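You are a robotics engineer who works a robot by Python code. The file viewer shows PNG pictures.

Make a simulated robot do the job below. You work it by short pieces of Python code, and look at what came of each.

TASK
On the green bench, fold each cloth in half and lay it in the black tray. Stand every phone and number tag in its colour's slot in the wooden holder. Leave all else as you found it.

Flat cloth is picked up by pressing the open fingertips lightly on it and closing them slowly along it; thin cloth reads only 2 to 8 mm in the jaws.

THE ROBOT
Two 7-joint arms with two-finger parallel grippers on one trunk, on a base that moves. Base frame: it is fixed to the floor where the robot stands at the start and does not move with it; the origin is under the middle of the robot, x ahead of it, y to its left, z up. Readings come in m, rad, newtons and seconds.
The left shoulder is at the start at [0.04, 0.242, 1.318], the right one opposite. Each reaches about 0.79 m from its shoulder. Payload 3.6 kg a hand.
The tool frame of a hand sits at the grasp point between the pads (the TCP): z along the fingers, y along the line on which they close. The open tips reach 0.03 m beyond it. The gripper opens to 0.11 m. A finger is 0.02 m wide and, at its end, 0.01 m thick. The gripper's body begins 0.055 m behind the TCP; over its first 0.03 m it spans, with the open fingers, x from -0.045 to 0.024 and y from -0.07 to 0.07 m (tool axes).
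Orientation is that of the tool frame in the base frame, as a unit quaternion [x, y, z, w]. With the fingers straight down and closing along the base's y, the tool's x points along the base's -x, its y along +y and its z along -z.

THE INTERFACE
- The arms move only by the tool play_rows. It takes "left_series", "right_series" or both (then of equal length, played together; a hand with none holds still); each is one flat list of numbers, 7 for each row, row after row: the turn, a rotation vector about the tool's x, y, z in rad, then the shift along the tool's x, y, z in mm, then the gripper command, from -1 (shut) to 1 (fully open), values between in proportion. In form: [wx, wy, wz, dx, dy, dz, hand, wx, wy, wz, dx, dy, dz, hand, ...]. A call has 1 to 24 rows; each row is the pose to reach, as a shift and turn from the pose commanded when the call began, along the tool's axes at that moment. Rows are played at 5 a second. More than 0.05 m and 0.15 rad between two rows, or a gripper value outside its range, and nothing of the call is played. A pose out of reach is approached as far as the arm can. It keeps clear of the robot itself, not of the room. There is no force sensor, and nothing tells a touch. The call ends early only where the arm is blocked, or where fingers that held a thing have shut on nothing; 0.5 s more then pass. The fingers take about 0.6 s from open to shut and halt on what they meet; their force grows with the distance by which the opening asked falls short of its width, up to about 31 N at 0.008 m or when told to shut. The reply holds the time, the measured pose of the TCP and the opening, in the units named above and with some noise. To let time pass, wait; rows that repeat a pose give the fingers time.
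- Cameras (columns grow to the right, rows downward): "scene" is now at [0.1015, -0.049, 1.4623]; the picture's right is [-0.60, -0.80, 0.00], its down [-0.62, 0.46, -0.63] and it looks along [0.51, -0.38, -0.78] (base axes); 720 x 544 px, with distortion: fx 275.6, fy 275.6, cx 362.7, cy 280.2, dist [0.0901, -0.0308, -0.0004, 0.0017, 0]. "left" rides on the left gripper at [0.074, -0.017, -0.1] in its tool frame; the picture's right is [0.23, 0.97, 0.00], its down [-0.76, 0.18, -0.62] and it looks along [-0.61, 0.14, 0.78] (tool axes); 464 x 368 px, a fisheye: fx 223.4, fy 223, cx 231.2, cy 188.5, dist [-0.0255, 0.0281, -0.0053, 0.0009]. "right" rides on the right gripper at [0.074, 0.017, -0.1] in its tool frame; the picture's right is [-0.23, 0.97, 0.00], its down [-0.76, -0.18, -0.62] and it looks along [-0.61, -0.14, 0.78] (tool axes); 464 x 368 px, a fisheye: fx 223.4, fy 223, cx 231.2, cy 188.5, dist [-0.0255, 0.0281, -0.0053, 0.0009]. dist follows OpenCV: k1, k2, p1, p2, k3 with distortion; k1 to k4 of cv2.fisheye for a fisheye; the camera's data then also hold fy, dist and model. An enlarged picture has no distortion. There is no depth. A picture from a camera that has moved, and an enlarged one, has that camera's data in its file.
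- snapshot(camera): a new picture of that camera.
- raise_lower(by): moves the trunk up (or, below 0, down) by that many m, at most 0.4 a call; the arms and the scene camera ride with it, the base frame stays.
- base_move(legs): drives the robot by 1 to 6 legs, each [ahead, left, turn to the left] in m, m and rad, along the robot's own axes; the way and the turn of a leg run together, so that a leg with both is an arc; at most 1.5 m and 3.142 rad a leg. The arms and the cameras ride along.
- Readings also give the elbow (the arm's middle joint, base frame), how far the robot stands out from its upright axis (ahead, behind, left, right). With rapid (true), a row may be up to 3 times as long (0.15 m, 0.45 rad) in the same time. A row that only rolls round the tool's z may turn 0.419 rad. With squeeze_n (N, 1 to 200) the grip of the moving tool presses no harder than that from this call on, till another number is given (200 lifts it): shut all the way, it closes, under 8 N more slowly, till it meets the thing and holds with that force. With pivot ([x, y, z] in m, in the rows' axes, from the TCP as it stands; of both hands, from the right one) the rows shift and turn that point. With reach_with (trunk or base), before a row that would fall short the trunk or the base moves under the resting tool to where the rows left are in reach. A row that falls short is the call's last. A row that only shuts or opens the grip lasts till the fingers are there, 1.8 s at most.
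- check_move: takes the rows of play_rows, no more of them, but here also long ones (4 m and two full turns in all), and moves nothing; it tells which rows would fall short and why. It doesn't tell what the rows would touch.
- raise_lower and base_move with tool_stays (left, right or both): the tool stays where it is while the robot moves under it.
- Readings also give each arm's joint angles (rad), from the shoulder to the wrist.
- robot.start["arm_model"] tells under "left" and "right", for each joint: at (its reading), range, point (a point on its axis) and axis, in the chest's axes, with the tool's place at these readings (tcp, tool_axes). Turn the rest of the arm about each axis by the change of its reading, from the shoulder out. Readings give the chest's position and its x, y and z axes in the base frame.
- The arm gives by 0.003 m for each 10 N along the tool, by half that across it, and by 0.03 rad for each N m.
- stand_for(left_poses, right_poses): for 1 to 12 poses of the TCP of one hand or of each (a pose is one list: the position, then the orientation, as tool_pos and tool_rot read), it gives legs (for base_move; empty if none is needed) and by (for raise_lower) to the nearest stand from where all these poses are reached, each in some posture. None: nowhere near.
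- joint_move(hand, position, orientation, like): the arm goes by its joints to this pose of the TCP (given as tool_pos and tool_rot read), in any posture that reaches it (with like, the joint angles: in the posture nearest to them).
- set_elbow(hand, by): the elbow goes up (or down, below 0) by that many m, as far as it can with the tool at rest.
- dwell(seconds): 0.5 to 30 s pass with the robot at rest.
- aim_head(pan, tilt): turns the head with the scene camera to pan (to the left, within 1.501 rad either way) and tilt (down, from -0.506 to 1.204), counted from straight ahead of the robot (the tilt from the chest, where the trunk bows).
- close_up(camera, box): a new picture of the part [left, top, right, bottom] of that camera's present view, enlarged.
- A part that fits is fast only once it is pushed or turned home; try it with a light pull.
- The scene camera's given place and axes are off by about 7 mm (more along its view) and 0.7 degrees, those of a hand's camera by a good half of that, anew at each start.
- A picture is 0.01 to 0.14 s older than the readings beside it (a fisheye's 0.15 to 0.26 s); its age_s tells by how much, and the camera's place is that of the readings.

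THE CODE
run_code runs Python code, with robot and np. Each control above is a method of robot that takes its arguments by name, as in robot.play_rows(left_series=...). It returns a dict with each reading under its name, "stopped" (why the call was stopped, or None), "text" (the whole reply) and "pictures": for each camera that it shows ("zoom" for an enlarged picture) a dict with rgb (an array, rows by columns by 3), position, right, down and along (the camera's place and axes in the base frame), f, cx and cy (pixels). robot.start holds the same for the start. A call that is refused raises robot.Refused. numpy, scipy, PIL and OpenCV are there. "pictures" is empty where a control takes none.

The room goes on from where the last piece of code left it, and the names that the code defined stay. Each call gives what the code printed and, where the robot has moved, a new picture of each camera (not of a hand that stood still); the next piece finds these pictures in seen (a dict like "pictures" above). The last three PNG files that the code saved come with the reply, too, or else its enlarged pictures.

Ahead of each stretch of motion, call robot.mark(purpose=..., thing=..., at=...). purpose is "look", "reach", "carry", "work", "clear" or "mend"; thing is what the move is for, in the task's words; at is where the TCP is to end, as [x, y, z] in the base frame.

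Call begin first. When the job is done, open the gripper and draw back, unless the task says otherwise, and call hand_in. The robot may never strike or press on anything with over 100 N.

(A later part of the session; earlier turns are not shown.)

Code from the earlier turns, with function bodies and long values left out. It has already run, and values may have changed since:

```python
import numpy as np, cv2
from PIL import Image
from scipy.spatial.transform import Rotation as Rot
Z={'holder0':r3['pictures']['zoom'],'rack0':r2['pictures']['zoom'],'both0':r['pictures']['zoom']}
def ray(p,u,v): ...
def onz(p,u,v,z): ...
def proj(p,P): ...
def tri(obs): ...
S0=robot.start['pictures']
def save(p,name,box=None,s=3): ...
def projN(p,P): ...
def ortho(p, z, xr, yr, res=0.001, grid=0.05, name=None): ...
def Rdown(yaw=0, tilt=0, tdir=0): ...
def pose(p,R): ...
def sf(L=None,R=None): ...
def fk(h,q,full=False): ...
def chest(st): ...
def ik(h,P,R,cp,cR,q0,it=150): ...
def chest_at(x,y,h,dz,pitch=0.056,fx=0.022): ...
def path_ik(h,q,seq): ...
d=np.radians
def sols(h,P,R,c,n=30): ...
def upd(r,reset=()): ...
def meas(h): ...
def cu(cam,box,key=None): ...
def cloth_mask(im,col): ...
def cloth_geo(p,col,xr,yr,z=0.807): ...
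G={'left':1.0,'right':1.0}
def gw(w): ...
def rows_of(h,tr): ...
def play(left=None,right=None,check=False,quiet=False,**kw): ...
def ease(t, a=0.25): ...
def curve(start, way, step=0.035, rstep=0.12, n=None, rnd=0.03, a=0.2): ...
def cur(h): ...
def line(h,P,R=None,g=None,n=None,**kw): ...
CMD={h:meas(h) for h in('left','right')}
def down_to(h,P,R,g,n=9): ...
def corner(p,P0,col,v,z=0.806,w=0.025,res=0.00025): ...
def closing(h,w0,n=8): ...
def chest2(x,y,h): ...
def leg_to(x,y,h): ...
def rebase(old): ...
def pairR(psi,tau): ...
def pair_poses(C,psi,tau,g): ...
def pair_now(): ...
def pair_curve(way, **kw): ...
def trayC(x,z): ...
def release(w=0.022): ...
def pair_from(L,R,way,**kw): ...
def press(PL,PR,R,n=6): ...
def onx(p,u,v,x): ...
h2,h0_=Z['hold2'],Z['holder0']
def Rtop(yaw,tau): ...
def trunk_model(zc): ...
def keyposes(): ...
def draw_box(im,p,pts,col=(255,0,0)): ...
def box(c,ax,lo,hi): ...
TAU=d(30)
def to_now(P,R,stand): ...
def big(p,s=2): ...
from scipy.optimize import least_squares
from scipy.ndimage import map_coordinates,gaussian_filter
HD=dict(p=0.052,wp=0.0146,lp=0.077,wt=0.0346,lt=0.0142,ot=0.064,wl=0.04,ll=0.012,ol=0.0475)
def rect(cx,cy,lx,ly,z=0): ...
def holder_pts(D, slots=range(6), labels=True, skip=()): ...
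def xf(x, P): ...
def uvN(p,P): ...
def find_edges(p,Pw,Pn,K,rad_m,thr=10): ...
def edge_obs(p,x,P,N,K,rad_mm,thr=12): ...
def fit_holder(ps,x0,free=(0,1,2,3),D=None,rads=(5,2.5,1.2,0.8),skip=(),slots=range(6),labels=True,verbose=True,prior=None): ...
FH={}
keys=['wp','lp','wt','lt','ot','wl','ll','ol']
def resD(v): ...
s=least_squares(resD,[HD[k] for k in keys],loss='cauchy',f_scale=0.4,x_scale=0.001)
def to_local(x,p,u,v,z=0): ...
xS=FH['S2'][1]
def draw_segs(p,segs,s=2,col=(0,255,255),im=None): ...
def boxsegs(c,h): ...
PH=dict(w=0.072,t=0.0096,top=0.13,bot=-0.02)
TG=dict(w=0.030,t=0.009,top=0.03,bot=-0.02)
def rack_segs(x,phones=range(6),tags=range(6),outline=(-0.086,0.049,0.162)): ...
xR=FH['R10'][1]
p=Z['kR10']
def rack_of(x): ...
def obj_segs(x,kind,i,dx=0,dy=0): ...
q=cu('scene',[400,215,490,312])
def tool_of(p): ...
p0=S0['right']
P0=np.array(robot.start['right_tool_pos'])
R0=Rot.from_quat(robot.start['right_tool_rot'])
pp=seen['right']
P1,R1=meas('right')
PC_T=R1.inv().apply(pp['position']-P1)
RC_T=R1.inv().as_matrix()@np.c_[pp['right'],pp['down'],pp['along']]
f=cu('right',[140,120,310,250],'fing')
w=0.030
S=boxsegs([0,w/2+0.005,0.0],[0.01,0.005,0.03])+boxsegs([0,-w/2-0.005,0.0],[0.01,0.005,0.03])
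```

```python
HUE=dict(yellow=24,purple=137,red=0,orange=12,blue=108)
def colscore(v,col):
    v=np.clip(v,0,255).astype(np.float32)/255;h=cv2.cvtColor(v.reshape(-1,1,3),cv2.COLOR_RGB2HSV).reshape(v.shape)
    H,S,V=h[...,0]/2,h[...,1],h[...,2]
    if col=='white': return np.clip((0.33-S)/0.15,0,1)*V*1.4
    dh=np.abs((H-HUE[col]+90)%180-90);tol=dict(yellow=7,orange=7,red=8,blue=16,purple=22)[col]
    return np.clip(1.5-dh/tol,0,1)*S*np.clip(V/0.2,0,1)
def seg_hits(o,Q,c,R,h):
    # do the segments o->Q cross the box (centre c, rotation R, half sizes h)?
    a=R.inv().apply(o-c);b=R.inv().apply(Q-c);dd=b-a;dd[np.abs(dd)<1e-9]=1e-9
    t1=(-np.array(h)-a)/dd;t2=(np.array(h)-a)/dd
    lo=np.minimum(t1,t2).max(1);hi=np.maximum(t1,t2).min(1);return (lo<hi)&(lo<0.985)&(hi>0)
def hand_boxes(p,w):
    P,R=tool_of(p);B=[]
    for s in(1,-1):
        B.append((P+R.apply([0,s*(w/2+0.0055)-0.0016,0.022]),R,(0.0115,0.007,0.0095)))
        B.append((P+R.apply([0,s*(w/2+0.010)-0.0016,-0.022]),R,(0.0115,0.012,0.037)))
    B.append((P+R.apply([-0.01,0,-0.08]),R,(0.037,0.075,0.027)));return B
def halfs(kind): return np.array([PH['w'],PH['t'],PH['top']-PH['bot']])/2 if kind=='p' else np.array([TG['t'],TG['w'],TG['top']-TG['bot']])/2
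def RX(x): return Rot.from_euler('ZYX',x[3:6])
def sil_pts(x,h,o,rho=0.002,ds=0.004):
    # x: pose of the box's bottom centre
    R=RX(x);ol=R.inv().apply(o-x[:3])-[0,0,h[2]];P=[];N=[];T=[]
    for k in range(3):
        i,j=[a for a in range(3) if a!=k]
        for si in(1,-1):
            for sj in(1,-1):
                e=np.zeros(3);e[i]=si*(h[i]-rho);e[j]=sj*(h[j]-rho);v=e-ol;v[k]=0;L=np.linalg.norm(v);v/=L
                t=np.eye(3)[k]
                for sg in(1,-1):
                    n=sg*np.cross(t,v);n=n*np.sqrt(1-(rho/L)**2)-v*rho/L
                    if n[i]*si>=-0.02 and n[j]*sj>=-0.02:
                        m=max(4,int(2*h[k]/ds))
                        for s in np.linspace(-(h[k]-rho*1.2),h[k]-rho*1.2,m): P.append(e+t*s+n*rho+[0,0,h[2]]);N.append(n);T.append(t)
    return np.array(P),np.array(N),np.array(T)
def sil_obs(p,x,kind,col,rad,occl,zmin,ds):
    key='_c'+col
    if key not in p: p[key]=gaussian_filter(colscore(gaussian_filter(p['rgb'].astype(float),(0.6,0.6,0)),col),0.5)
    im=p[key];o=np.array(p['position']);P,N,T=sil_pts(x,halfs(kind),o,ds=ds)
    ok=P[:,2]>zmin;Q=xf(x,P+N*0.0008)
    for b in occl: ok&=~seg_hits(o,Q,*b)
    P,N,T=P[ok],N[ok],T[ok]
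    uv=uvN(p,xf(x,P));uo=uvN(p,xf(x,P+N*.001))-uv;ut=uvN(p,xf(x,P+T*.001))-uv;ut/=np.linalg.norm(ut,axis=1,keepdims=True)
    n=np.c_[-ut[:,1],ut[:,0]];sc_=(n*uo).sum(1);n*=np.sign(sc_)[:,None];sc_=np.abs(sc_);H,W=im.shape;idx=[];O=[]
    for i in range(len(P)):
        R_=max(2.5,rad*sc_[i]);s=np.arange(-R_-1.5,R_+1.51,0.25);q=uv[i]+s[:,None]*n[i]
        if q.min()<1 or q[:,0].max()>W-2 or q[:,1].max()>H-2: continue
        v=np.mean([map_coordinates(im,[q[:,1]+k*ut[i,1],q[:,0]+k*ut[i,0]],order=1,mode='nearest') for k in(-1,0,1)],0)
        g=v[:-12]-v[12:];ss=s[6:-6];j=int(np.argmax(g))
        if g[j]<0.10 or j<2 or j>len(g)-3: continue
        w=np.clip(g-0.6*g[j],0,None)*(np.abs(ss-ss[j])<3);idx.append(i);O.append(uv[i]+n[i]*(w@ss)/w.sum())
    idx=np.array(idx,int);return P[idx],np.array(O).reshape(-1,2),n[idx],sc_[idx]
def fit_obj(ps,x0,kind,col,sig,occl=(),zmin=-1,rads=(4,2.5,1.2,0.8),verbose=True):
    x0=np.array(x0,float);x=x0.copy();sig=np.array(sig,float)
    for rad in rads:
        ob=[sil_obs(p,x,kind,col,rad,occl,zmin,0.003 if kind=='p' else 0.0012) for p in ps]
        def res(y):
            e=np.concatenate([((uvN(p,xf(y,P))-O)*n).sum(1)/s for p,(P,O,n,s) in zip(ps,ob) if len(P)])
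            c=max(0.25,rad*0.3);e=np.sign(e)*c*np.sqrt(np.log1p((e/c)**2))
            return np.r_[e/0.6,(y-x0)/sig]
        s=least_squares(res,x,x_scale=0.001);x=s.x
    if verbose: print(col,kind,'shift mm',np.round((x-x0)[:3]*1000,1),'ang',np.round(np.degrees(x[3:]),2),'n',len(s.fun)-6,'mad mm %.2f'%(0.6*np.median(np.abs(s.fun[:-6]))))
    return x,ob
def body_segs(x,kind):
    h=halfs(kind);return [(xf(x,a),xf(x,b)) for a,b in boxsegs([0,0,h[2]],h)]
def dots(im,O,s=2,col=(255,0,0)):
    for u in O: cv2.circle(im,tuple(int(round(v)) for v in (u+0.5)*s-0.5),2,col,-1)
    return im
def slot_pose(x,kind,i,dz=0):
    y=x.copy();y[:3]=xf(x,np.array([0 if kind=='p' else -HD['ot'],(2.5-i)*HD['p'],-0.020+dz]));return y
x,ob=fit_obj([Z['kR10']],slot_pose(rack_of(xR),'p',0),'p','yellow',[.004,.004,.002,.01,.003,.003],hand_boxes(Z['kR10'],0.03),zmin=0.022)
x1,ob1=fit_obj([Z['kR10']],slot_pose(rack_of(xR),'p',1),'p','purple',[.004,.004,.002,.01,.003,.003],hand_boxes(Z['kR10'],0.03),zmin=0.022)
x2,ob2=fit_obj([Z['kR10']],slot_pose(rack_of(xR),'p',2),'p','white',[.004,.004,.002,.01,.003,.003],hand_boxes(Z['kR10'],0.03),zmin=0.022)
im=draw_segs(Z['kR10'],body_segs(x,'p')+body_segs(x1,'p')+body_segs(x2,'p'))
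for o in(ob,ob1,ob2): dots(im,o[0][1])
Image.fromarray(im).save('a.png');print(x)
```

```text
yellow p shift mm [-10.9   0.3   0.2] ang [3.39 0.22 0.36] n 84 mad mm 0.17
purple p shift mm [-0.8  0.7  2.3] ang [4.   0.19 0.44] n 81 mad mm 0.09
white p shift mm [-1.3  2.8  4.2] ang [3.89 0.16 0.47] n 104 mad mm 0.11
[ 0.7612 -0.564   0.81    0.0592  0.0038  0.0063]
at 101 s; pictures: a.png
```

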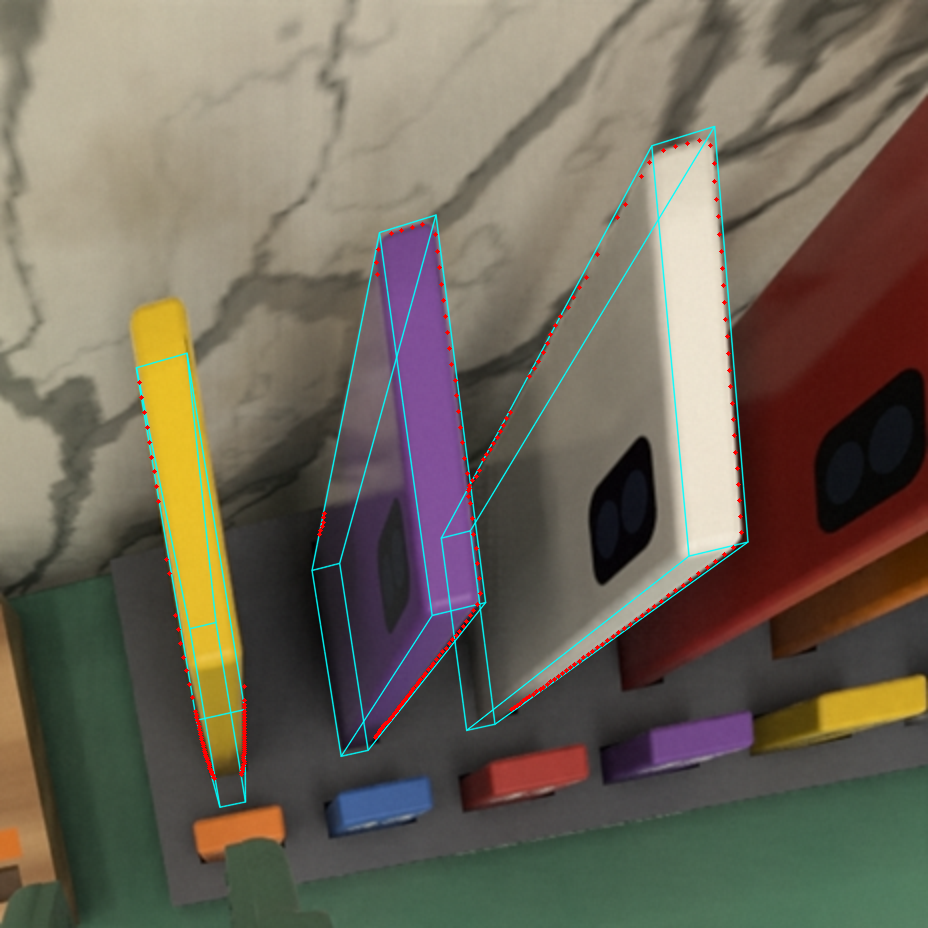

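```python
RACK={'p':['yellow','purple','white','red','orange','blue'],'t':['orange','blue','red','purple','yellow','white']}
HOLD=['red','yellow','blue','white','purple','orange']
WHERE={(k,c):('rack',i) for k in'pt' for i,c in enumerate(RACK[k])}
DY=-0.370;RHO={'p':0.0018,'t':0.0016}
def loc_of(kind,site,i): return np.array([0 if kind=='p' else -HD['ot'],(2.5-i)*HD['p']+(DY if site=='rack' else 0),-0.020])
def world_boxes(x,excl=None):
    B=[]
    for (k,c),w in WHERE.items():
        if w[0]=='hand' or (k,c)==excl: continue
        h=halfs(k);B.append((xf(x,loc_of(k,*w)+[0,0,h[2]]),RX(x),h+(0.0005 if w[0]=='rack' else 0.003)))
    return B
def pose_at(x,l): y=np.array(x,float);y[:3]=xf(x,l);return y
def outline_obs(p,x,rad,occl):
    if '_gr' not in p:
        v=gaussian_filter(p['rgb'].astype(float),(0.8,0.8,0));p['_gr']=(v[...,1]-v[...,0])/(v[...,1]+v[...,0]+10)
    im=p['_gr'];o=np.array(p['position']);ol=RX(x).inv().apply(o-x[:3]);P=[];N=[]
    if ol[0]>-0.0857:
        for y in np.arange(-0.155,0.156,0.005):P.append([-0.0857,y+DY,0]);N.append([-1,0,0])
    for s in(1,-1):
        if s*(ol[1]-DY)<0.16:
            for xx in np.arange(-0.08,0.035,0.004):P.append([xx,DY+s*0.1614,0]);N.append([0,s,0])
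    if not P: return np.zeros((0,3)),np.zeros((0,2)),np.zeros((0,2)),np.zeros(0)
    P=np.array(P,float);N=np.array(N,float);ok=np.ones(len(P),bool)
    for b in occl: ok&=~seg_hits(o,xf(x,P+N*0.002),*b)&~seg_hits(o,xf(x,P-N*0.002),*b)
    P,N=P[ok],N[ok];T=np.cross([0,0,1.],N)
    if not len(P): return np.zeros((0,3)),np.zeros((0,2)),np.zeros((0,2)),np.zeros(0)
    uv=uvN(p,xf(x,P));uo=uvN(p,xf(x,P+N*.001))-uv;ut=uvN(p,xf(x,P+T*.001))-uv;ut/=np.linalg.norm(ut,axis=1,keepdims=True)
    n=np.c_[-ut[:,1],ut[:,0]];sc_=(n*uo).sum(1);n*=np.sign(sc_)[:,None];sc_=np.abs(sc_);H,W=im.shape;idx=[];O=[]
    for i in range(len(P)):
        R_=max(2.5,rad*sc_[i]);s=np.arange(-R_-1.5,R_+1.51,0.25);q=uv[i]+s[:,None]*n[i]
        if q.min()<1 or q[:,0].max()>W-2 or q[:,1].max()>H-2: continue
        v=np.mean([map_coordinates(im,[q[:,1]+k*ut[i,1],q[:,0]+k*ut[i,0]],order=1,mode='nearest') for k in(-1.5,0,1.5)],0)
        g=v[12:]-v[:-12];ss=s[6:-6];j=int(np.argmax(g))
        if g[j]<0.06 or j<2 or j>len(g)-3: continue
        w=np.clip(g-0.6*g[j],0,None)*(np.abs(ss-ss[j])<3);idx.append(i);O.append(uv[i]+n[i]*(w@ss)/w.sum())
    idx=np.array(idx,int);return P[idx],np.array(O).reshape(-1,2),n[idx],sc_[idx]
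def sil_obs(p,x,kind,col,rad,occl,zmin,ds):
    key='_c'+col;E=(np.zeros((0,3)),np.zeros((0,2)),np.zeros((0,2)),np.zeros(0))
    o=np.array(p['position']);P,N,T=sil_pts(x,halfs(kind),o,RHO[kind],ds)
    if not len(P): return E
    H,W=p['rgb'].shape[:2];uv=uvN(p,xf(x,P))
    ok=(P[:,2]>zmin)&(uv[:,0]>0)&(uv[:,1]>0)&(uv[:,0]<W)&(uv[:,1]<H)&((xf(x,P)-o)@p['along']>0.02);Q=xf(x,P+N*0.0008)
    for b in occl: ok&=~seg_hits(o,Q,*b)
    P,N,T=P[ok],N[ok],T[ok]
    if not len(P): return E
    if key not in p: p[key]=gaussian_filter(colscore(gaussian_filter(p['rgb'].astype(float),(0.6,0.6,0)),col),0.5)
    im=p[key]
    uv=uvN(p,xf(x,P));uo=uvN(p,xf(x,P+N*.001))-uv;ut=uvN(p,xf(x,P+T*.001))-uv;ut/=np.linalg.norm(ut,axis=1,keepdims=True)
    n=np.c_[-ut[:,1],ut[:,0]];sc_=(n*uo).sum(1);n*=np.sign(sc_)[:,None];sc_=np.abs(sc_);idx=[];O=[]
    for i in range(len(P)):
        R_=max(2.5,rad*sc_[i]);s=np.arange(-R_-1.5,R_+1.51,0.25);q=uv[i]+s[:,None]*n[i]
        if q.min()<1 or q[:,0].max()>W-2 or q[:,1].max()>H-2: continue
        v=np.mean([map_coordinates(im,[q[:,1]+k*ut[i,1],q[:,0]+k*ut[i,0]],order=1,mode='nearest') for k in(-1,0,1)],0)
        g=v[:-12]-v[12:];ss=s[6:-6];j=int(np.argmax(g))
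        if g[j]<0.12 or j<2 or j>len(g)-3: continue
        w=np.clip(g-0.6*g[j],0,None)*(np.abs(ss-ss[j])<3);idx.append(i);O.append(uv[i]+n[i]*(w@ss)/w.sum())
    idx=np.array(idx,int);return P[idx],np.array(O).reshape(-1,2),n[idx],sc_[idx]
def scene_obs(p,x,rad,extra,use=('h','r','o')):
    o=np.array(p['position']);out=[];allb=world_boxes(x)+list(extra);H,W=p['rgb'].shape[:2]
    if 'h' in use:
        P,N,K=holder_pts(HD);uv=uvN(p,xf(x,P));ok=(uv[:,0]>0)&(uv[:,1]>0)&(uv[:,0]<W)&(uv[:,1]<H)
        for b in allb: ok&=~seg_hits(o,xf(x,P+N*0.001),*b)&~seg_hits(o,xf(x,P-N*0.001),*b)
        if ok.sum()>2:
            P,N,K=P[ok],N[ok],K[ok];i,O,n,s=edge_obs(p,x,P,N,K,rad)
            if len(i): out.append((P[i],O,n,s,'h'))
    if 'r' in use: out.append((*outline_obs(p,x,rad,allb),'r'))
    if 'o' in use:
        for (k,c),w in WHERE.items():
            if w[0]!='rack': continue
            l=loc_of(k,*w);P,O,n,s=sil_obs(p,pose_at(x,l),k,c,rad,world_boxes(x,(k,c))+list(extra),0.022,0.005 if k=='p' else 0.002)
            out.append((P+l,O,n,s,(k,c)))
    return [a for a in out if len(a[0])]
def fit_scene(ps,x0,extra=(),rads=(5,2.5,1.2,0.8),sig=(.01,.01,.005,.01,.006,.006),use=('h','r','o'),verbose=True):
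    x0=np.array(x0,float);x=x0.copy();sig=np.array(sig)
    for rad in rads:
        ob=[scene_obs(p,x,rad,extra,use) for p in ps]
        cat=[(p,*[np.concatenate([a[k] for a in o_]) for k in range(4)]) for p,o_ in zip(ps,ob) if o_]
        def res(y):
            e=np.concatenate([((uvN(p,xf(y,P))-O)*n).sum(1)/np.minimum(s,3) for p,P,O,n,s in cat])
            c=max(0.25,rad*0.3);e=np.sign(e)*c*np.sqrt(np.log1p((e/c)**2));return np.r_[e/0.6,(y-x0)/sig]
        s=least_squares(res,x,x_scale=0.001);x=s.x
    if verbose: print('scene fit',np.round(x[:3],4),np.round(np.degrees(x[3:]),2),'n',len(s.fun)-6,'mad %.2f'%(0.6*np.median(np.abs(s.fun[:-6]))))
    return x,ob
ps=[Z[k] for k in('kR10','kR10b','hR10','hR10b')]
x,ob=fit_scene(ps,xR,hand_boxes(ps[0],0.03),rads=(1.5,1,0.8))
for p,o_ in zip(ps[:2],ob[:2]):
    for P,O,n,s,nm in o_: print(nm,len(P),'mean resid mm (+ = model too big) %.2f'%np.median(((uvN(p,xf(x,P))-O)*n).sum(1)/s))
def model_segs(x,objs=True):
    S=rect((-0.0857+0.0495)/2,DY,0.1352,0.3228)+rect((-0.0857+0.0495)/2,0,0.1352,0.3228)
    for dy in(0,DY):
        for i in range(6):
            y=(2.5-i)*HD['p']+dy;S+=rect(0,y,HD['lp'],HD['wp'])+rect(-HD['ot'],y,HD['lt'],HD['wt'])
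    S=[(xf(x,a),xf(x,b)) for a,b in S]
    return S
im=draw_segs(ps[0],model_segs(x))
for a in ob[0]: dots(im,a[1])
Image.fromarray(im).save('a.png');XW=x
```

```text
scene fit [ 0.7581 -0.3249  0.8312] [3.32 0.29 0.38] n 1245 mad 0.17
h 6 mean resid mm (+ = model too big) 0.30
r 29 mean resid mm (+ = model too big) -1.13
('p', 'yellow') 31 mean resid mm (+ = model too big) -0.82
('p', 'purple') 46 mean resid mm (+ = model too big) -0.26
('p', 'white') 41 mean resid mm (+ = model too big) 0.00
('p', 'red') 24 mean resid mm (+ = model too big) -0.20
('p', 'orange') 9 mean resid mm (+ = model too big) -0.11
('t', 'orange') 3 mean resid mm (+ = model too big) -1.28
('t', 'blue') 19 mean resid mm (+ = model too big) -0.63
('t', 'red') 19 mean resid mm (+ = model too big) -0.49
('t', 'purple') 17 mean resid mm (+ = model too big) 0.11
('t', 'yellow') 16 mean resid mm (+ = model too big) -0.48
r 8 mean resid mm (+ = model too big) 1.17
('p', 'purple') 48 mean resid mm (+ = model too big) -0.43
('p', 'white') 47 mean resid mm (+ = model too big) 0.02
('p', 'red') 53 mean resid mm (+ = model too big) -0.15
('p', 'orange') 41 mean resid mm (+ = model too big) 0.14
('p', 'blue') 47 mean resid mm (+ = model too big) 0.66
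('t', 'blue') 22 mean resid mm (+ = model too big) -0.75
('t', 'red') 22 mean resid mm (+ = model too big) -0.86
('t', 'purple') 33 mean resid mm (+ = model too big) -0.13
('t', 'yellow') 21 mean resid mm (+ = model too big) -0.79
('t', 'white') 44 mean resid mm (+ = model too big) -1.28
at 101 s; pictures: a.png
```

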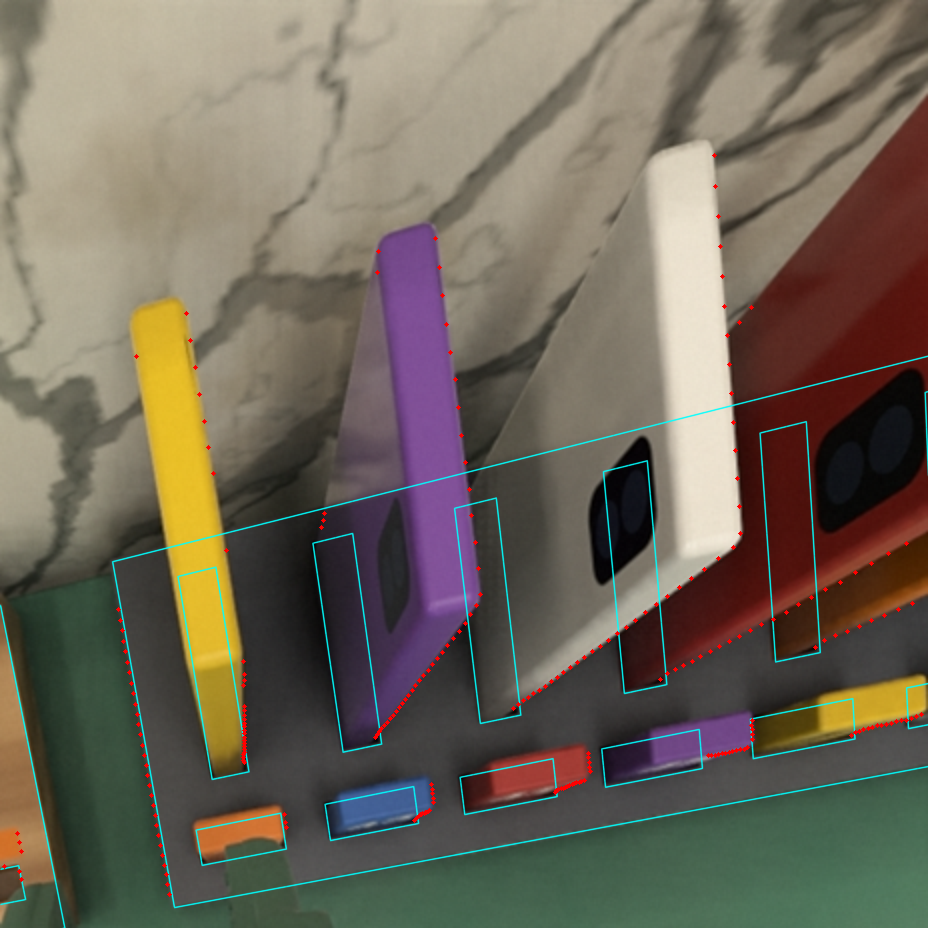

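```python
def tune(sets,rad):
    rows=[];rhs=[]
    for ps,x,extra in sets:
        for p in ps:
            for P,O,n,s,nm in scene_obs(p,x,rad,extra,('r','o')):
                uv=uvN(p,xf(x,P));e=((O-uv)*n).sum(1)/s
                def sens(Dv): return ((uvN(p,xf(x,P+Dv*0.001))-uv)*n).sum(1)/s
                J=np.zeros((len(P),10));J[:,0]=sens(np.array([1,0,0]));J[:,1]=sens(np.array([0,1,0]))
                if nm!='r':
                    k,c=nm;q=P-loc_of(k,*WHERE[nm]);h=halfs(k);o=2 if k=='p' else 5
                    J[:,o]=sens(np.c_[q[:,0]/h[0],0*e,0*e]);J[:,o+1]=sens(np.c_[0*e,q[:,1]/h[1],0*e]);J[:,o+2]=sens(np.c_[0*e,0*e,q[:,2]/h[2]/2])
                    J[:,8]=1
                rows.append(J);rhs.append(e)
    J=np.vstack(rows);e=np.concatenate(rhs)
    s=least_squares(lambda v:np.r_[J@v-e,v*0.5],np.zeros(10),loss='cauchy',f_scale=0.4);print(len(e),'dx dy | phone hx hy top | tag hx hy top | bias',np.round(s.x[:9],2),'mad',np.median(np.abs(s.fun)));return s.x
v=tune([(ps[:2],xR,hand_boxes(ps[0],0.03))],2.5)
v2=tune([([Z['rack2']],FH['S2'][1],[])],2.5)
v3=tune([(ps[:2],xR,hand_boxes(ps[0],0.03)),([Z['rack2']],FH['S2'][1],[])],2.5)
```

```text
838 dx dy | phone hx hy top | tag hx hy top | bias [ 0.54  0.33 -0.24  0.31 -1.48  0.25  0.58 -1.06  0.93] mad 0.2677458185115131
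652 dx dy | phone hx hy top | tag hx hy top | bias [ 0.13 -0.23 -0.22 -0.56 -0.12  0.29  0.12 -0.19  1.18] mad 0.1746350459399733
1490 dx dy | phone hx hy top | tag hx hy top | bias [ 0.54 -0.36  0.52  0.79 -0.03  1.25  1.13  0.28 -0.15] mad 0.2701514920227267
at 101 s; pictures: none, as the robot has not moved
```

```python
_sil0=sil_obs
def sil_obs(p,x,kind,col,rad,occl,zmin,ds):
    P,O,n,s=_sil0(p,x,kind,col,rad+0.7,occl,zmin,ds);return P,O-1.2*n,n,s
YH=d(3.5);RG=Rtop(YH,TAU);AX=RG.apply([0,0,1.]);UX=np.array([np.cos(YH),np.sin(YH),0]);UY=np.array([-np.sin(YH),np.cos(YH),0]);UZ=np.array([0,0,1.])
FOFF=-0.0016
GRIP={'p':np.array([-0.0365+0.018,0,0.155-0.018]),'t':np.array([-0.014,0,0.054+0.010])}   # TCP from the item's bottom centre
def tcp_for(x,kind,site,i): return xf(x,loc_of(kind,site,i)+GRIP[kind])+UY*FOFF
def look(P_list,box_px=150):
    # enlarged pictures of the right camera round the given points
    base=robot.snapshot(camera='right')['pictures']['right'];out=[]
    for P in P_list:
        u,v=proj(base,P);h=box_px/2;u=np.clip(u,h,464-h);v=np.clip(v,h,368-h)
        out.append(cu('right',[u-h,v-h,u+h,v+h]))
    return base,out
XW,ob=fit_scene(ps,xR,hand_boxes(ps[0],0.03),rads=(2,1.2))
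Pg=tcp_for(XW,'p','rack',0);print(Pg)
tr=curve(cur('right'),[(Pg-AX*0.06,RG,gw(0.03)),(Pg,RG,gw(0.03))],step=0.022,rnd=0.015,a=0.3)
c=play(right=tr,check=True);print(len(tr),c)
if c.startswith('every'):
    robot.mark(purpose='reach',thing='yellow phone',at=[float(v) for v in Pg])
    r=play(right=tr)
    base,zs=look([xf(XW,loc_of('p','rack',0)+[0,0,0.1]),xf(XW,np.array([-0.02,-0.08,0])),xf(XW,loc_of('t','rack',2)+[0,0,0.05])],190)
    X1,ob=fit_scene(zs,XW,hand_boxes(base,0.03),rads=(4,2,1.2))
    print('want',tcp_for(X1,'p','rack',0),'at',tool_of(base)[0])
    im=draw_segs(zs[0],model_segs(X1)+body_segs(pose_at(X1,loc_of('p','rack',0)),'p'))
    for a in ob[0]: dots(im,a[1])
    Image.fromarray(im).save('a.png')
```

```text
scene fit [ 0.7582 -0.3246  0.8309] [3.45 0.31 0.41] n 1463 mad 0.19
[ 0.7549 -0.5677  0.9462]
9 every row is in reach
right at [ 0.7547 -0.5673  0.9456] err mm [-0.2  0.4 -0.6] rot err [0.001 0.001 0.004] w 0.03 q [ 1.46  0.95 -1.54  1.61 -2.42  1.2   0.48]
scene fit [ 0.7592 -0.3216  0.8301] [3.34 0.36 0.26] n 562 mad 0.20
want [ 0.7556 -0.5644  0.9461] at [ 0.7549 -0.5669  0.946 ]
at 103 s; pictures: scene, right, a.png
```

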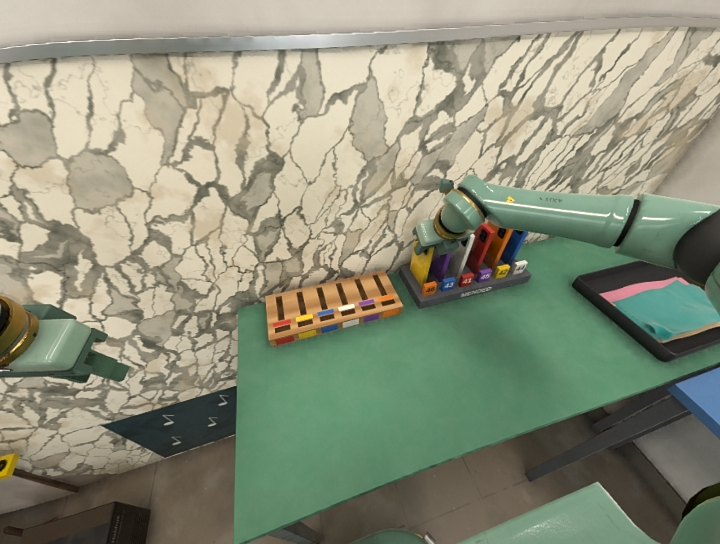

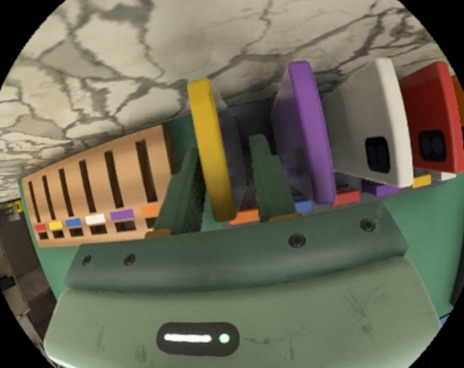

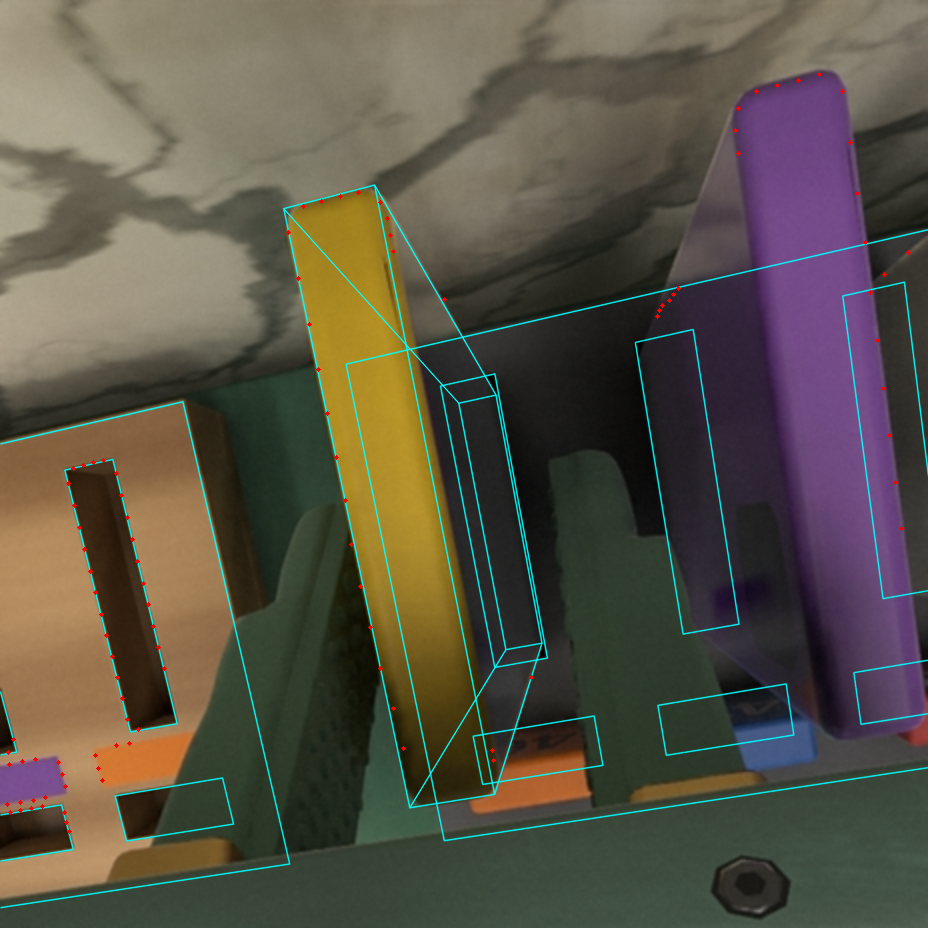

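```python
def grip_rows(Pg,wopen,wclose):
    return [(Pg,RG,gw(wopen)),(Pg,RG,gw((wopen+wclose)/2+0.002)),(Pg,RG,gw(wclose)),(Pg,RG,gw(wclose))]
dP=tcp_for(X1,'p','rack',0)-tool_of(base)[0];Pg=CMD['right'][0]+dP
r=play(right=grip_rows(Pg,0.024,0.0))
base,zs=look([xf(X1,loc_of('p','rack',0)+[0,0,0.1]),xf(X1,np.array([-0.02,-0.08,0])),xf(X1,loc_of('t','rack',2)+[0,0,0.05])],190)
WHERE[('p','yellow')]=('hand',0)
xo=pose_at(X1,loc_of('p','rack',0));hb=hand_boxes(base,0.011)
X2,ob=fit_scene(zs,X1,hb+[(xf(xo,[0,0,halfs('p')[2]]),RX(xo),halfs('p')+.002)],rads=(2,1.2))
xo=pose_at(X2,loc_of('p','rack',0))
im=draw_segs(zs[0],body_segs(xo,'p'))
Image.fromarray(im).save('a.png')
Pt_,Rt_=tool_of(base);print('phone bottom in tool',Rt_.inv().apply(xo[:3]-Pt_),'top',Rt_.inv().apply(xf(xo,[0,0,0.155])-Pt_))
```

```text
right at [ 0.755  -0.565   0.9467] err mm [-0.7  0.1  0.3] rot err [0.004 0.001 0.002] w 0.0125 q [ 1.46  0.95 -1.54  1.62 -2.42  1.21  0.48]
scene fit [ 0.7581 -0.322   0.8316] [3.37 0.33 0.33] n 591 mad 0.18
phone bottom in tool [-0.0536 -0.0021  0.1269] top [ 0.0245 -0.0015 -0.007 ]
at 104 s; pictures: scene, right, a.png
```

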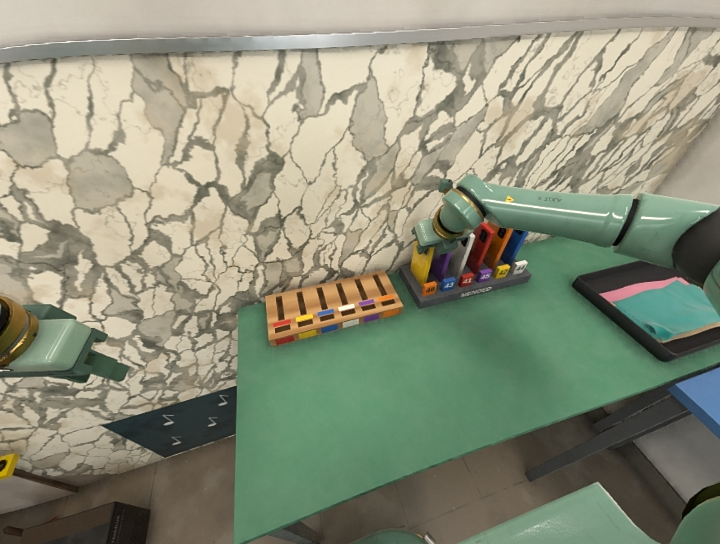

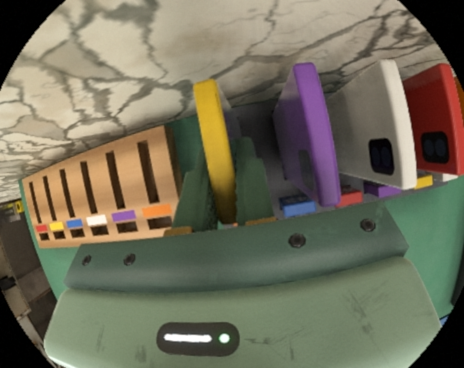

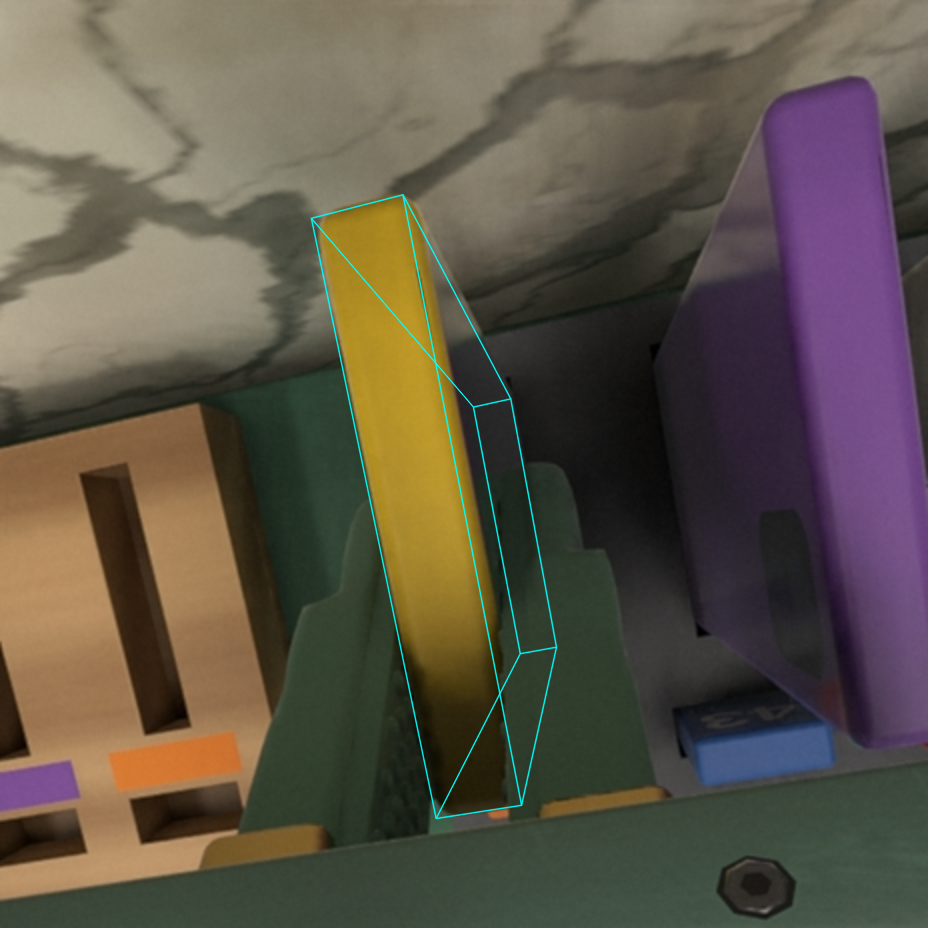

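```python
XW=X2;Pg=CMD['right'][0];g=G['right']
Pp=Pg+(xf(XW,loc_of('p','hold',1))-xf(XW,loc_of('p','rack',0)))*[1,1,0]
tr=curve(cur('right'),[(Pg+UZ*0.045,RG,g)],n=4,a=0.4)[:-1]
tr+=curve(tr[-1],[(Pg+UZ*0.047,RG,g),(Pp+UZ*0.047,RG,g),(Pp+UZ*0.030,RG,g)],step=0.032,rnd=0.015,a=0.25)
c=play(right=tr,check=True);print(len(tr),c,Pp)
if c.startswith('every'):
    robot.mark(purpose='carry',thing='yellow phone',at=[float(v) for v in Pp])
    r=play(right=tr)
    base,zs=look([xf(XW,loc_of('p','hold',1)+[0,0,0.08]),xf(XW,np.array([-0.02,0.0,0])),xf(XW,np.array([-0.02,0.13,0]))],170)
    zS=cu('scene',[262,240,352,345]);zL=cu('left',[55,125,165,235])
    Image.fromarray(big(zs[0])).save('a.png');Image.fromarray(zS['rgb']).save('b.png');Image.fromarray(big(zL)).save('c.png')
```

```text
18 every row is in reach [ 0.737  -0.2477  0.9464]
right at [ 0.7371 -0.2469  0.9763] err mm [ 0.1  0.8 -0.1] rot err [-0.002  0.002  0.   ] w 0.0125 q [ 1.65  0.14 -1.72  1.34 -2.52  1.48  0.9 ]
at 108 s; pictures: scene, right, a.png, b.png, c.png
```

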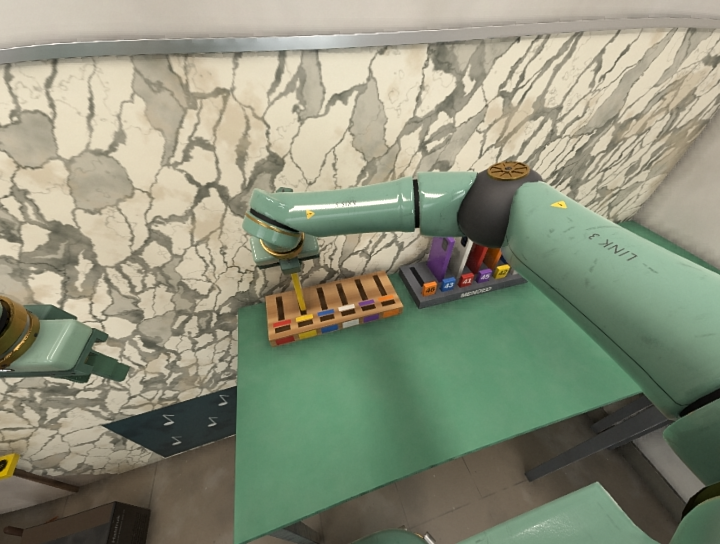

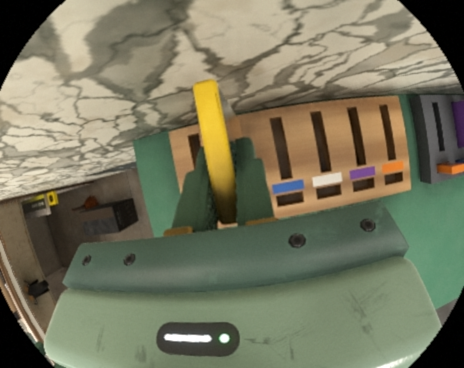

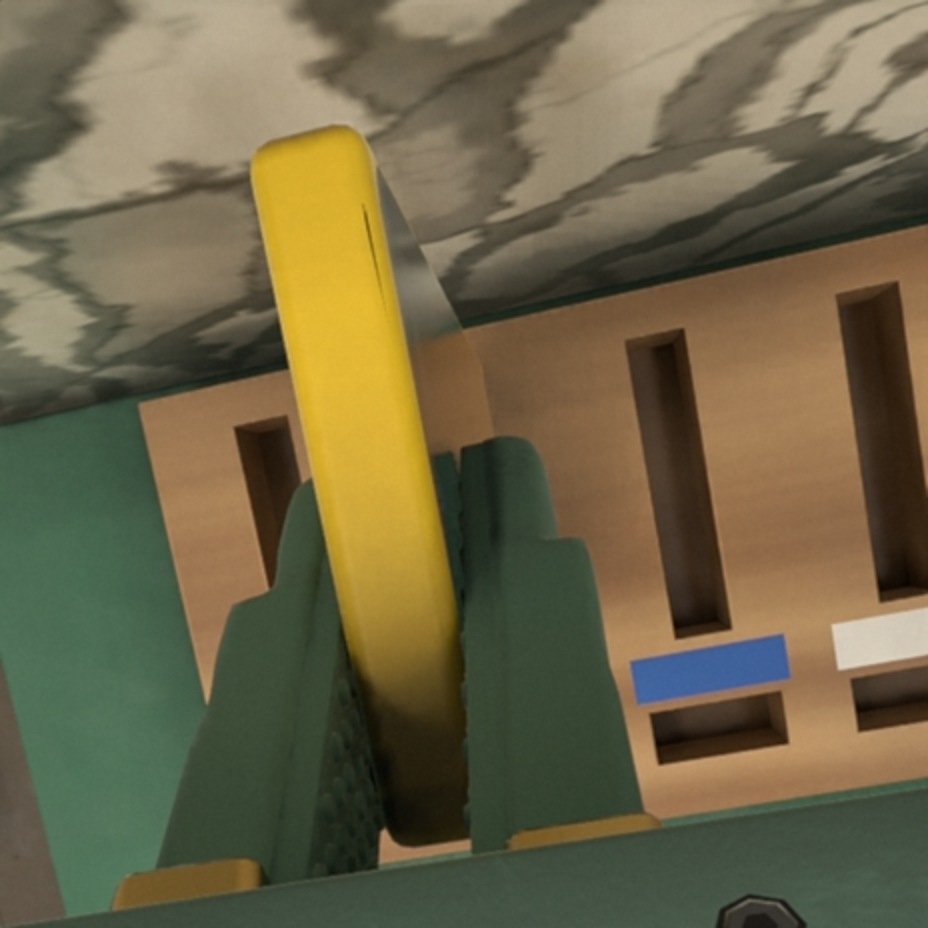

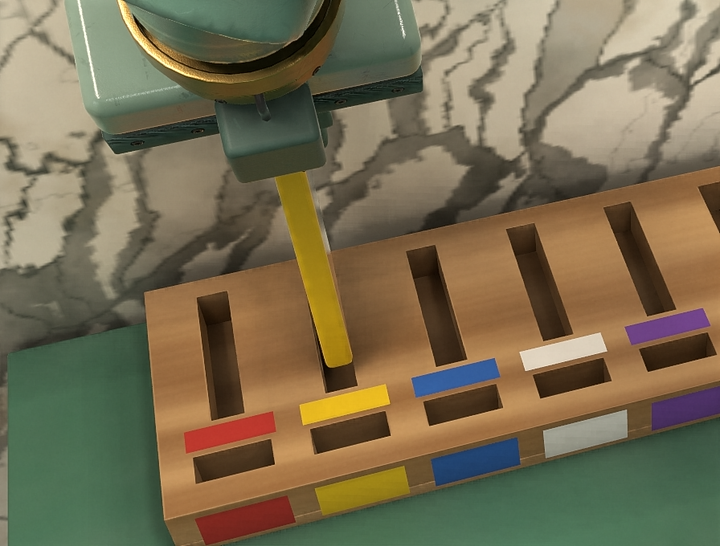

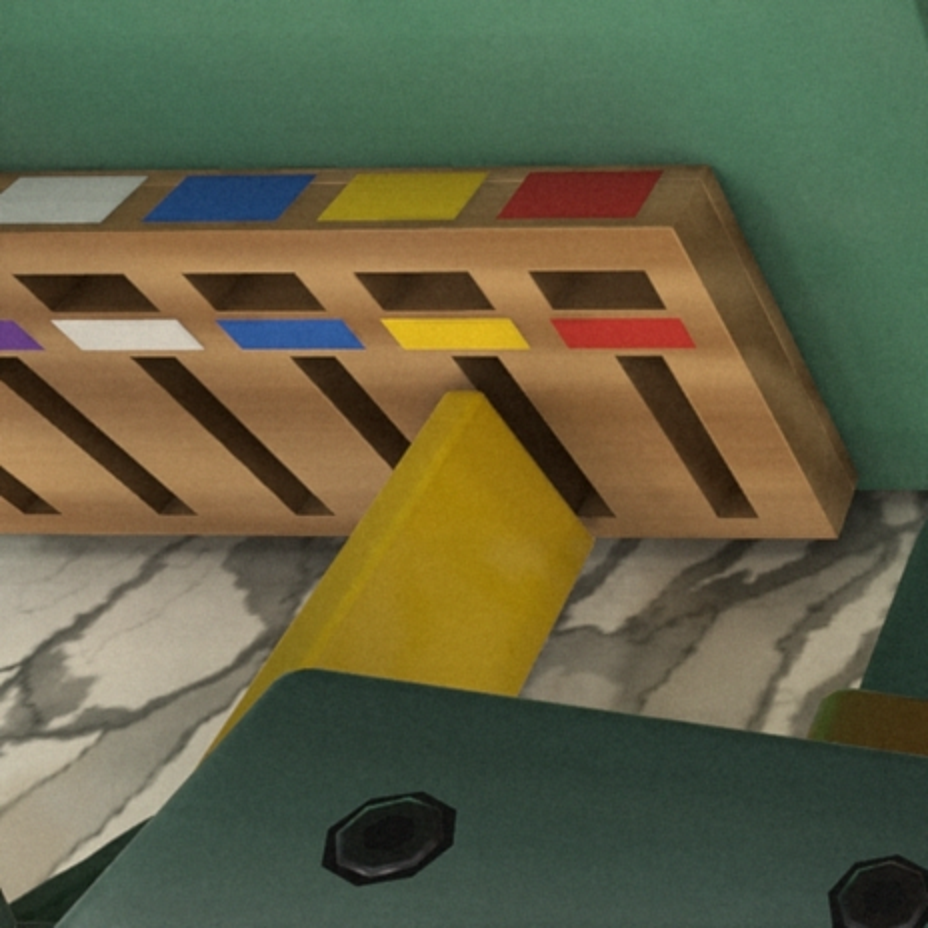

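```python
def reg(p,x):
    R=RX(x).inv();q=dict(p);q['position']=R.apply(np.array(p['position'])-x[:3])
    for k in('right','down','along'): q[k]=R.apply(p[k])
    return q
def box_to(x,b,inv=False):
    c,R,h=b
    return (RX(x).inv().apply(c-x[:3]),RX(x).inv()*R,h) if inv else (xf(x,c),RX(x)*R,h)
def obj_box(xo,kind,pad=0.003): h=halfs(kind);return (xf(xo,[0,0,h[2]]),RX(xo),h+pad)
XS=FH['S10'][1].copy();XL=FH['L10'][1].copy()
def wrist_boxes(p):
    P,R=tool_of(p)
    return [(P+R.apply([-0.04,0,-0.078]),R,(0.017,0.022,0.022)),(P+R.apply([0,0,-0.15]),R,(0.05,0.06,0.07)),(P+R.apply([-0.012,0,-0.08]),R,(0.036,0.073,0.027))]
def measure_held(kind,col,site_i,xo_guess,w,base,zs,zS,zL,show=True,sig=(.003,.003,.002,.02,.01,.01)):
    # xo_guess: item's pose in the holder's frame
    global XW,XS,XL
    hb=hand_boxes(base,w)
    XW,ob=fit_scene(zs,XW,hb+[box_to(XW,obj_box(xo_guess,kind,0.005))],rads=(4,2,1.2),use=('h','r'))
    hbl=[box_to(XW,b,True) for b in hb];wbl=[box_to(XW,b,True) for b in wrist_boxes(base)];views=[reg(zs[0],XW)]
    ex=hbl+wbl+[obj_box(xo_guess,kind,0.005)]
    if zS is not None:
        XS,_=fit_scene([zS],XS,[box_to(XS,b) for b in ex],rads=(2,1.2),use=('h',),sig=(.002,.002,.001,.002,.002,.002));views.append(reg(zS,XS))
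    if zL is not None:
        XL,_=fit_scene([zL],XL,[box_to(XL,b) for b in ex],rads=(2,1.2),use=('h',),sig=(.002,.002,.001,.002,.002,.002));views.append(reg(zL,XL))
    X0=np.zeros(6);wb=world_boxes(X0)
    x0=np.array(xo_guess,float);x=x0.copy();sig=np.array(sig)
    for rad in(3,1.8,1.0):
        ob=[sil_obs(p,x,kind,col,rad,hbl+wb+(wbl if i else []),-1,0.003 if kind=='p' else 0.0012) for i,p in enumerate(views)]
        def res(y):
            e=np.concatenate([((uvN(p,xf(y,P))-O)*n).sum(1)/np.minimum(s,3) for p,(P,O,n,s) in zip(views,ob) if len(P)])
            c=max(0.35,rad*0.3);e=np.sign(e)*c*np.sqrt(np.log1p((e/c)**2));return np.r_[e/0.8,(y-x0)/sig]
        s=least_squares(res,x,x_scale=0.001);x=s.x
    tgt=loc_of(kind,'hold',site_i)
    print('held',col,kind,'bottom off slot mm',np.round((x[:3]-tgt)*1000,1),'guess',np.round((x0[:3]-tgt)*1000,1),'yaw,pitch,roll',np.round(np.degrees(x[3:]),2),'n',[len(o[0]) for o in ob],'mad %.2f'%(0.8*np.median(np.abs(s.fun[:-6]))))
    if show:
        ims=[]
        for p,o in zip(views,ob):
            im=draw_segs(p,body_segs(x,kind),s=2);y=tgt[1]
            im=draw_segs(p,rect(tgt[0],y,*( (HD['lp'],HD['wp']) if kind=='p' else (HD['lt'],HD['wt']))),s=2,col=(255,0,255),im=im);dots(im,o[1])
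            u,v=proj(p,xf(x,[0,0,0.035 if kind=='p' else 0.02]))*2;hw=230 if kind=='p' else 230;hh=330
            u=int(np.clip(u,hw,im.shape[1]-hw));v=int(np.clip(v,hh,im.shape[0]-hh));ims.append(im[v-hh:v+hh,u-hw:u+hw])
        Image.fromarray(np.hstack(ims)).save('a.png')
    return x
xg=np.r_[loc_of('p','hold',1)+[0,0,0.03],0,0,0]
xo=measure_held('p','yellow',1,xg,0.0125,base,zs,zS,zL)
Pt_,Rt_=tool_of(reg(base,XW));print('bottom in tool',Rt_.inv().apply(xo[:3]-Pt_),'top',Rt_.inv().apply(xf(xo,[0,0,0.155])-Pt_),Rot.as_rotvec(Rt_.inv()*RX(xo)))
```

```text
scene fit [ 0.7549 -0.3205  0.8283] [3.46 0.57 0.53] n 379 mad 0.09
scene fit [ 0.7584 -0.3287  0.8231] [ 3.88  0.01 -0.01] n 348 mad 0.05
scene fit [ 0.7515 -0.3305  0.8314] [ 3.32  0.58 -0.39] n 281 mad 0.12
held yellow p bottom off slot mm [ 2.2 -1.1 29.9] guess [ 0.  0. 30.] yaw,pitch,roll [ 0.68  0.29 -0.38] n [33, 102, 88] mad 0.28
bottom in tool [-0.0552 -0.0023  0.1272] top [ 0.0241 -0.0015 -0.006 ] [-3.0223  0.0122 -0.8308]
at 108 s; pictures: a.png
```

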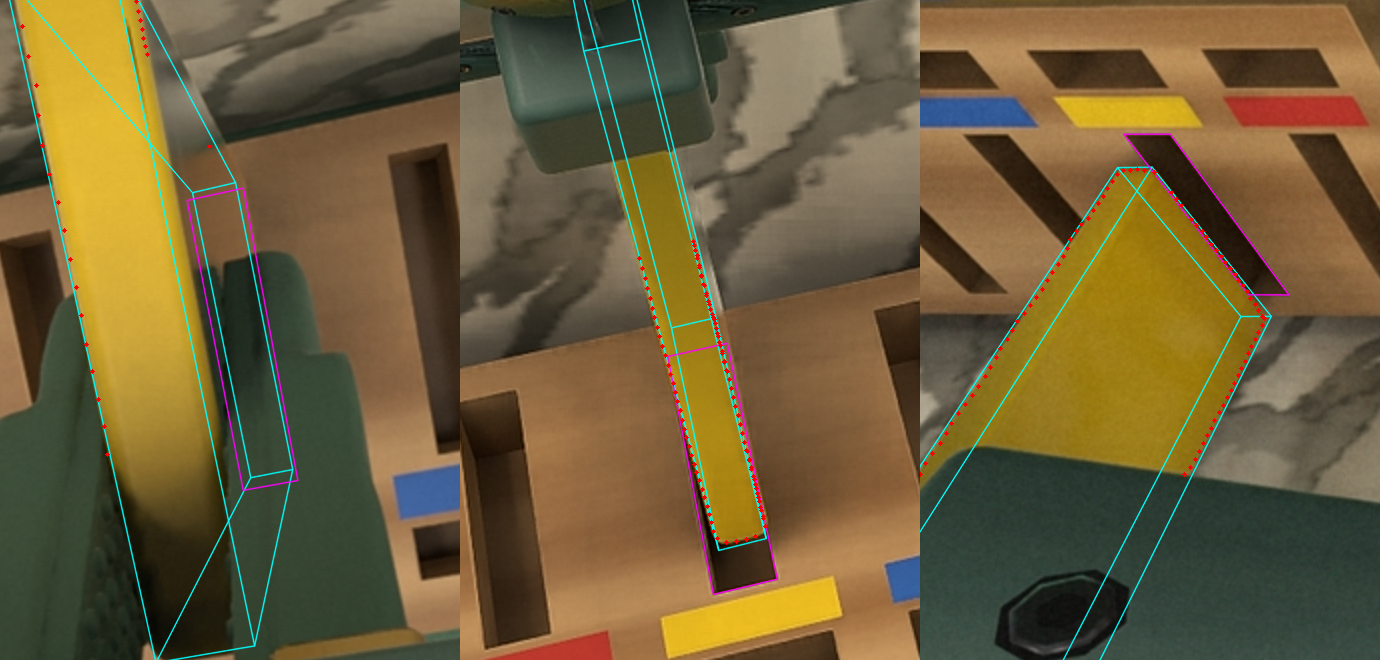

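```python
def insert(kind,i,xo,depth_gap=0.0005,dyaw=0):
    tgt=loc_of(kind,'hold',i);e=xo[:3]-tgt;P0,R0=CMD['right'];g=G['right']
    corr=-(UX*e[0]+UY*e[1]);h=e[2]-0.020   # height of the foot over the rim
    P1=P0+corr
    r=play(right=[(P1-UZ*min(0.003,h*0.3),R0,g),(P1-UZ*(h*0.7),R0,g),(P1-UZ*(h+0.002),R0,g),(P1-UZ*(h+0.007),R0,g)])
    dz=meas('right')[0][2]-CMD['right'][0][2]
    if r['stopped'] or dz>0.0025: print('NOT ENTERING',dz);return False
    r=play(right=[(P1-UZ*(h+0.014),R0,g),(P1-UZ*(h+0.020-depth_gap),R0,g)])
    return not r['stopped']
robot.mark(purpose='carry',thing='yellow phone',at=[float(v) for v in Pp])
ok=insert('p',1,xo)
base,zs=look([xf(XW,loc_of('p','hold',1)+[0,0,0.08]),xf(XW,np.array([-0.02,0.0,0])),xf(XW,np.array([-0.02,0.13,0]))],170)
zS=cu('scene',[262,240,352,345]);zL=cu('left',[55,125,165,235])
xo2=measure_held('p','yellow',1,np.r_[loc_of('p','hold',1),xo[3:]],0.0125,base,zs,zS,zL)
```

```text
right at [ 0.733  -0.2458  0.967 ] err mm [-1.7  0.9  7.5] rot err [ 0.    -0.015  0.001] w 0.0125 q [ 1.63  0.14 -1.73  1.35 -2.56  1.47  0.93]
NOT ENTERING 0.007485459458301591
scene fit [ 0.7544 -0.3208  0.8284] [3.4  0.35 0.48] n 369 mad 0.09
scene fit [ 0.7586 -0.3287  0.823 ] [ 3.88 -0.    0.  ] n 350 mad 0.05
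scene fit [ 0.7508 -0.3301  0.8313] [ 3.33  0.54 -0.36] n 280 mad 0.12
held yellow p bottom off slot mm [-0.1  0.6 -0.3] guess [0. 0. 0.] yaw,pitch,roll [ 1.28  0.19 -0.56] n [8, 97, 72] mad 0.24
at 109 s; pictures: scene, right, a.png
```

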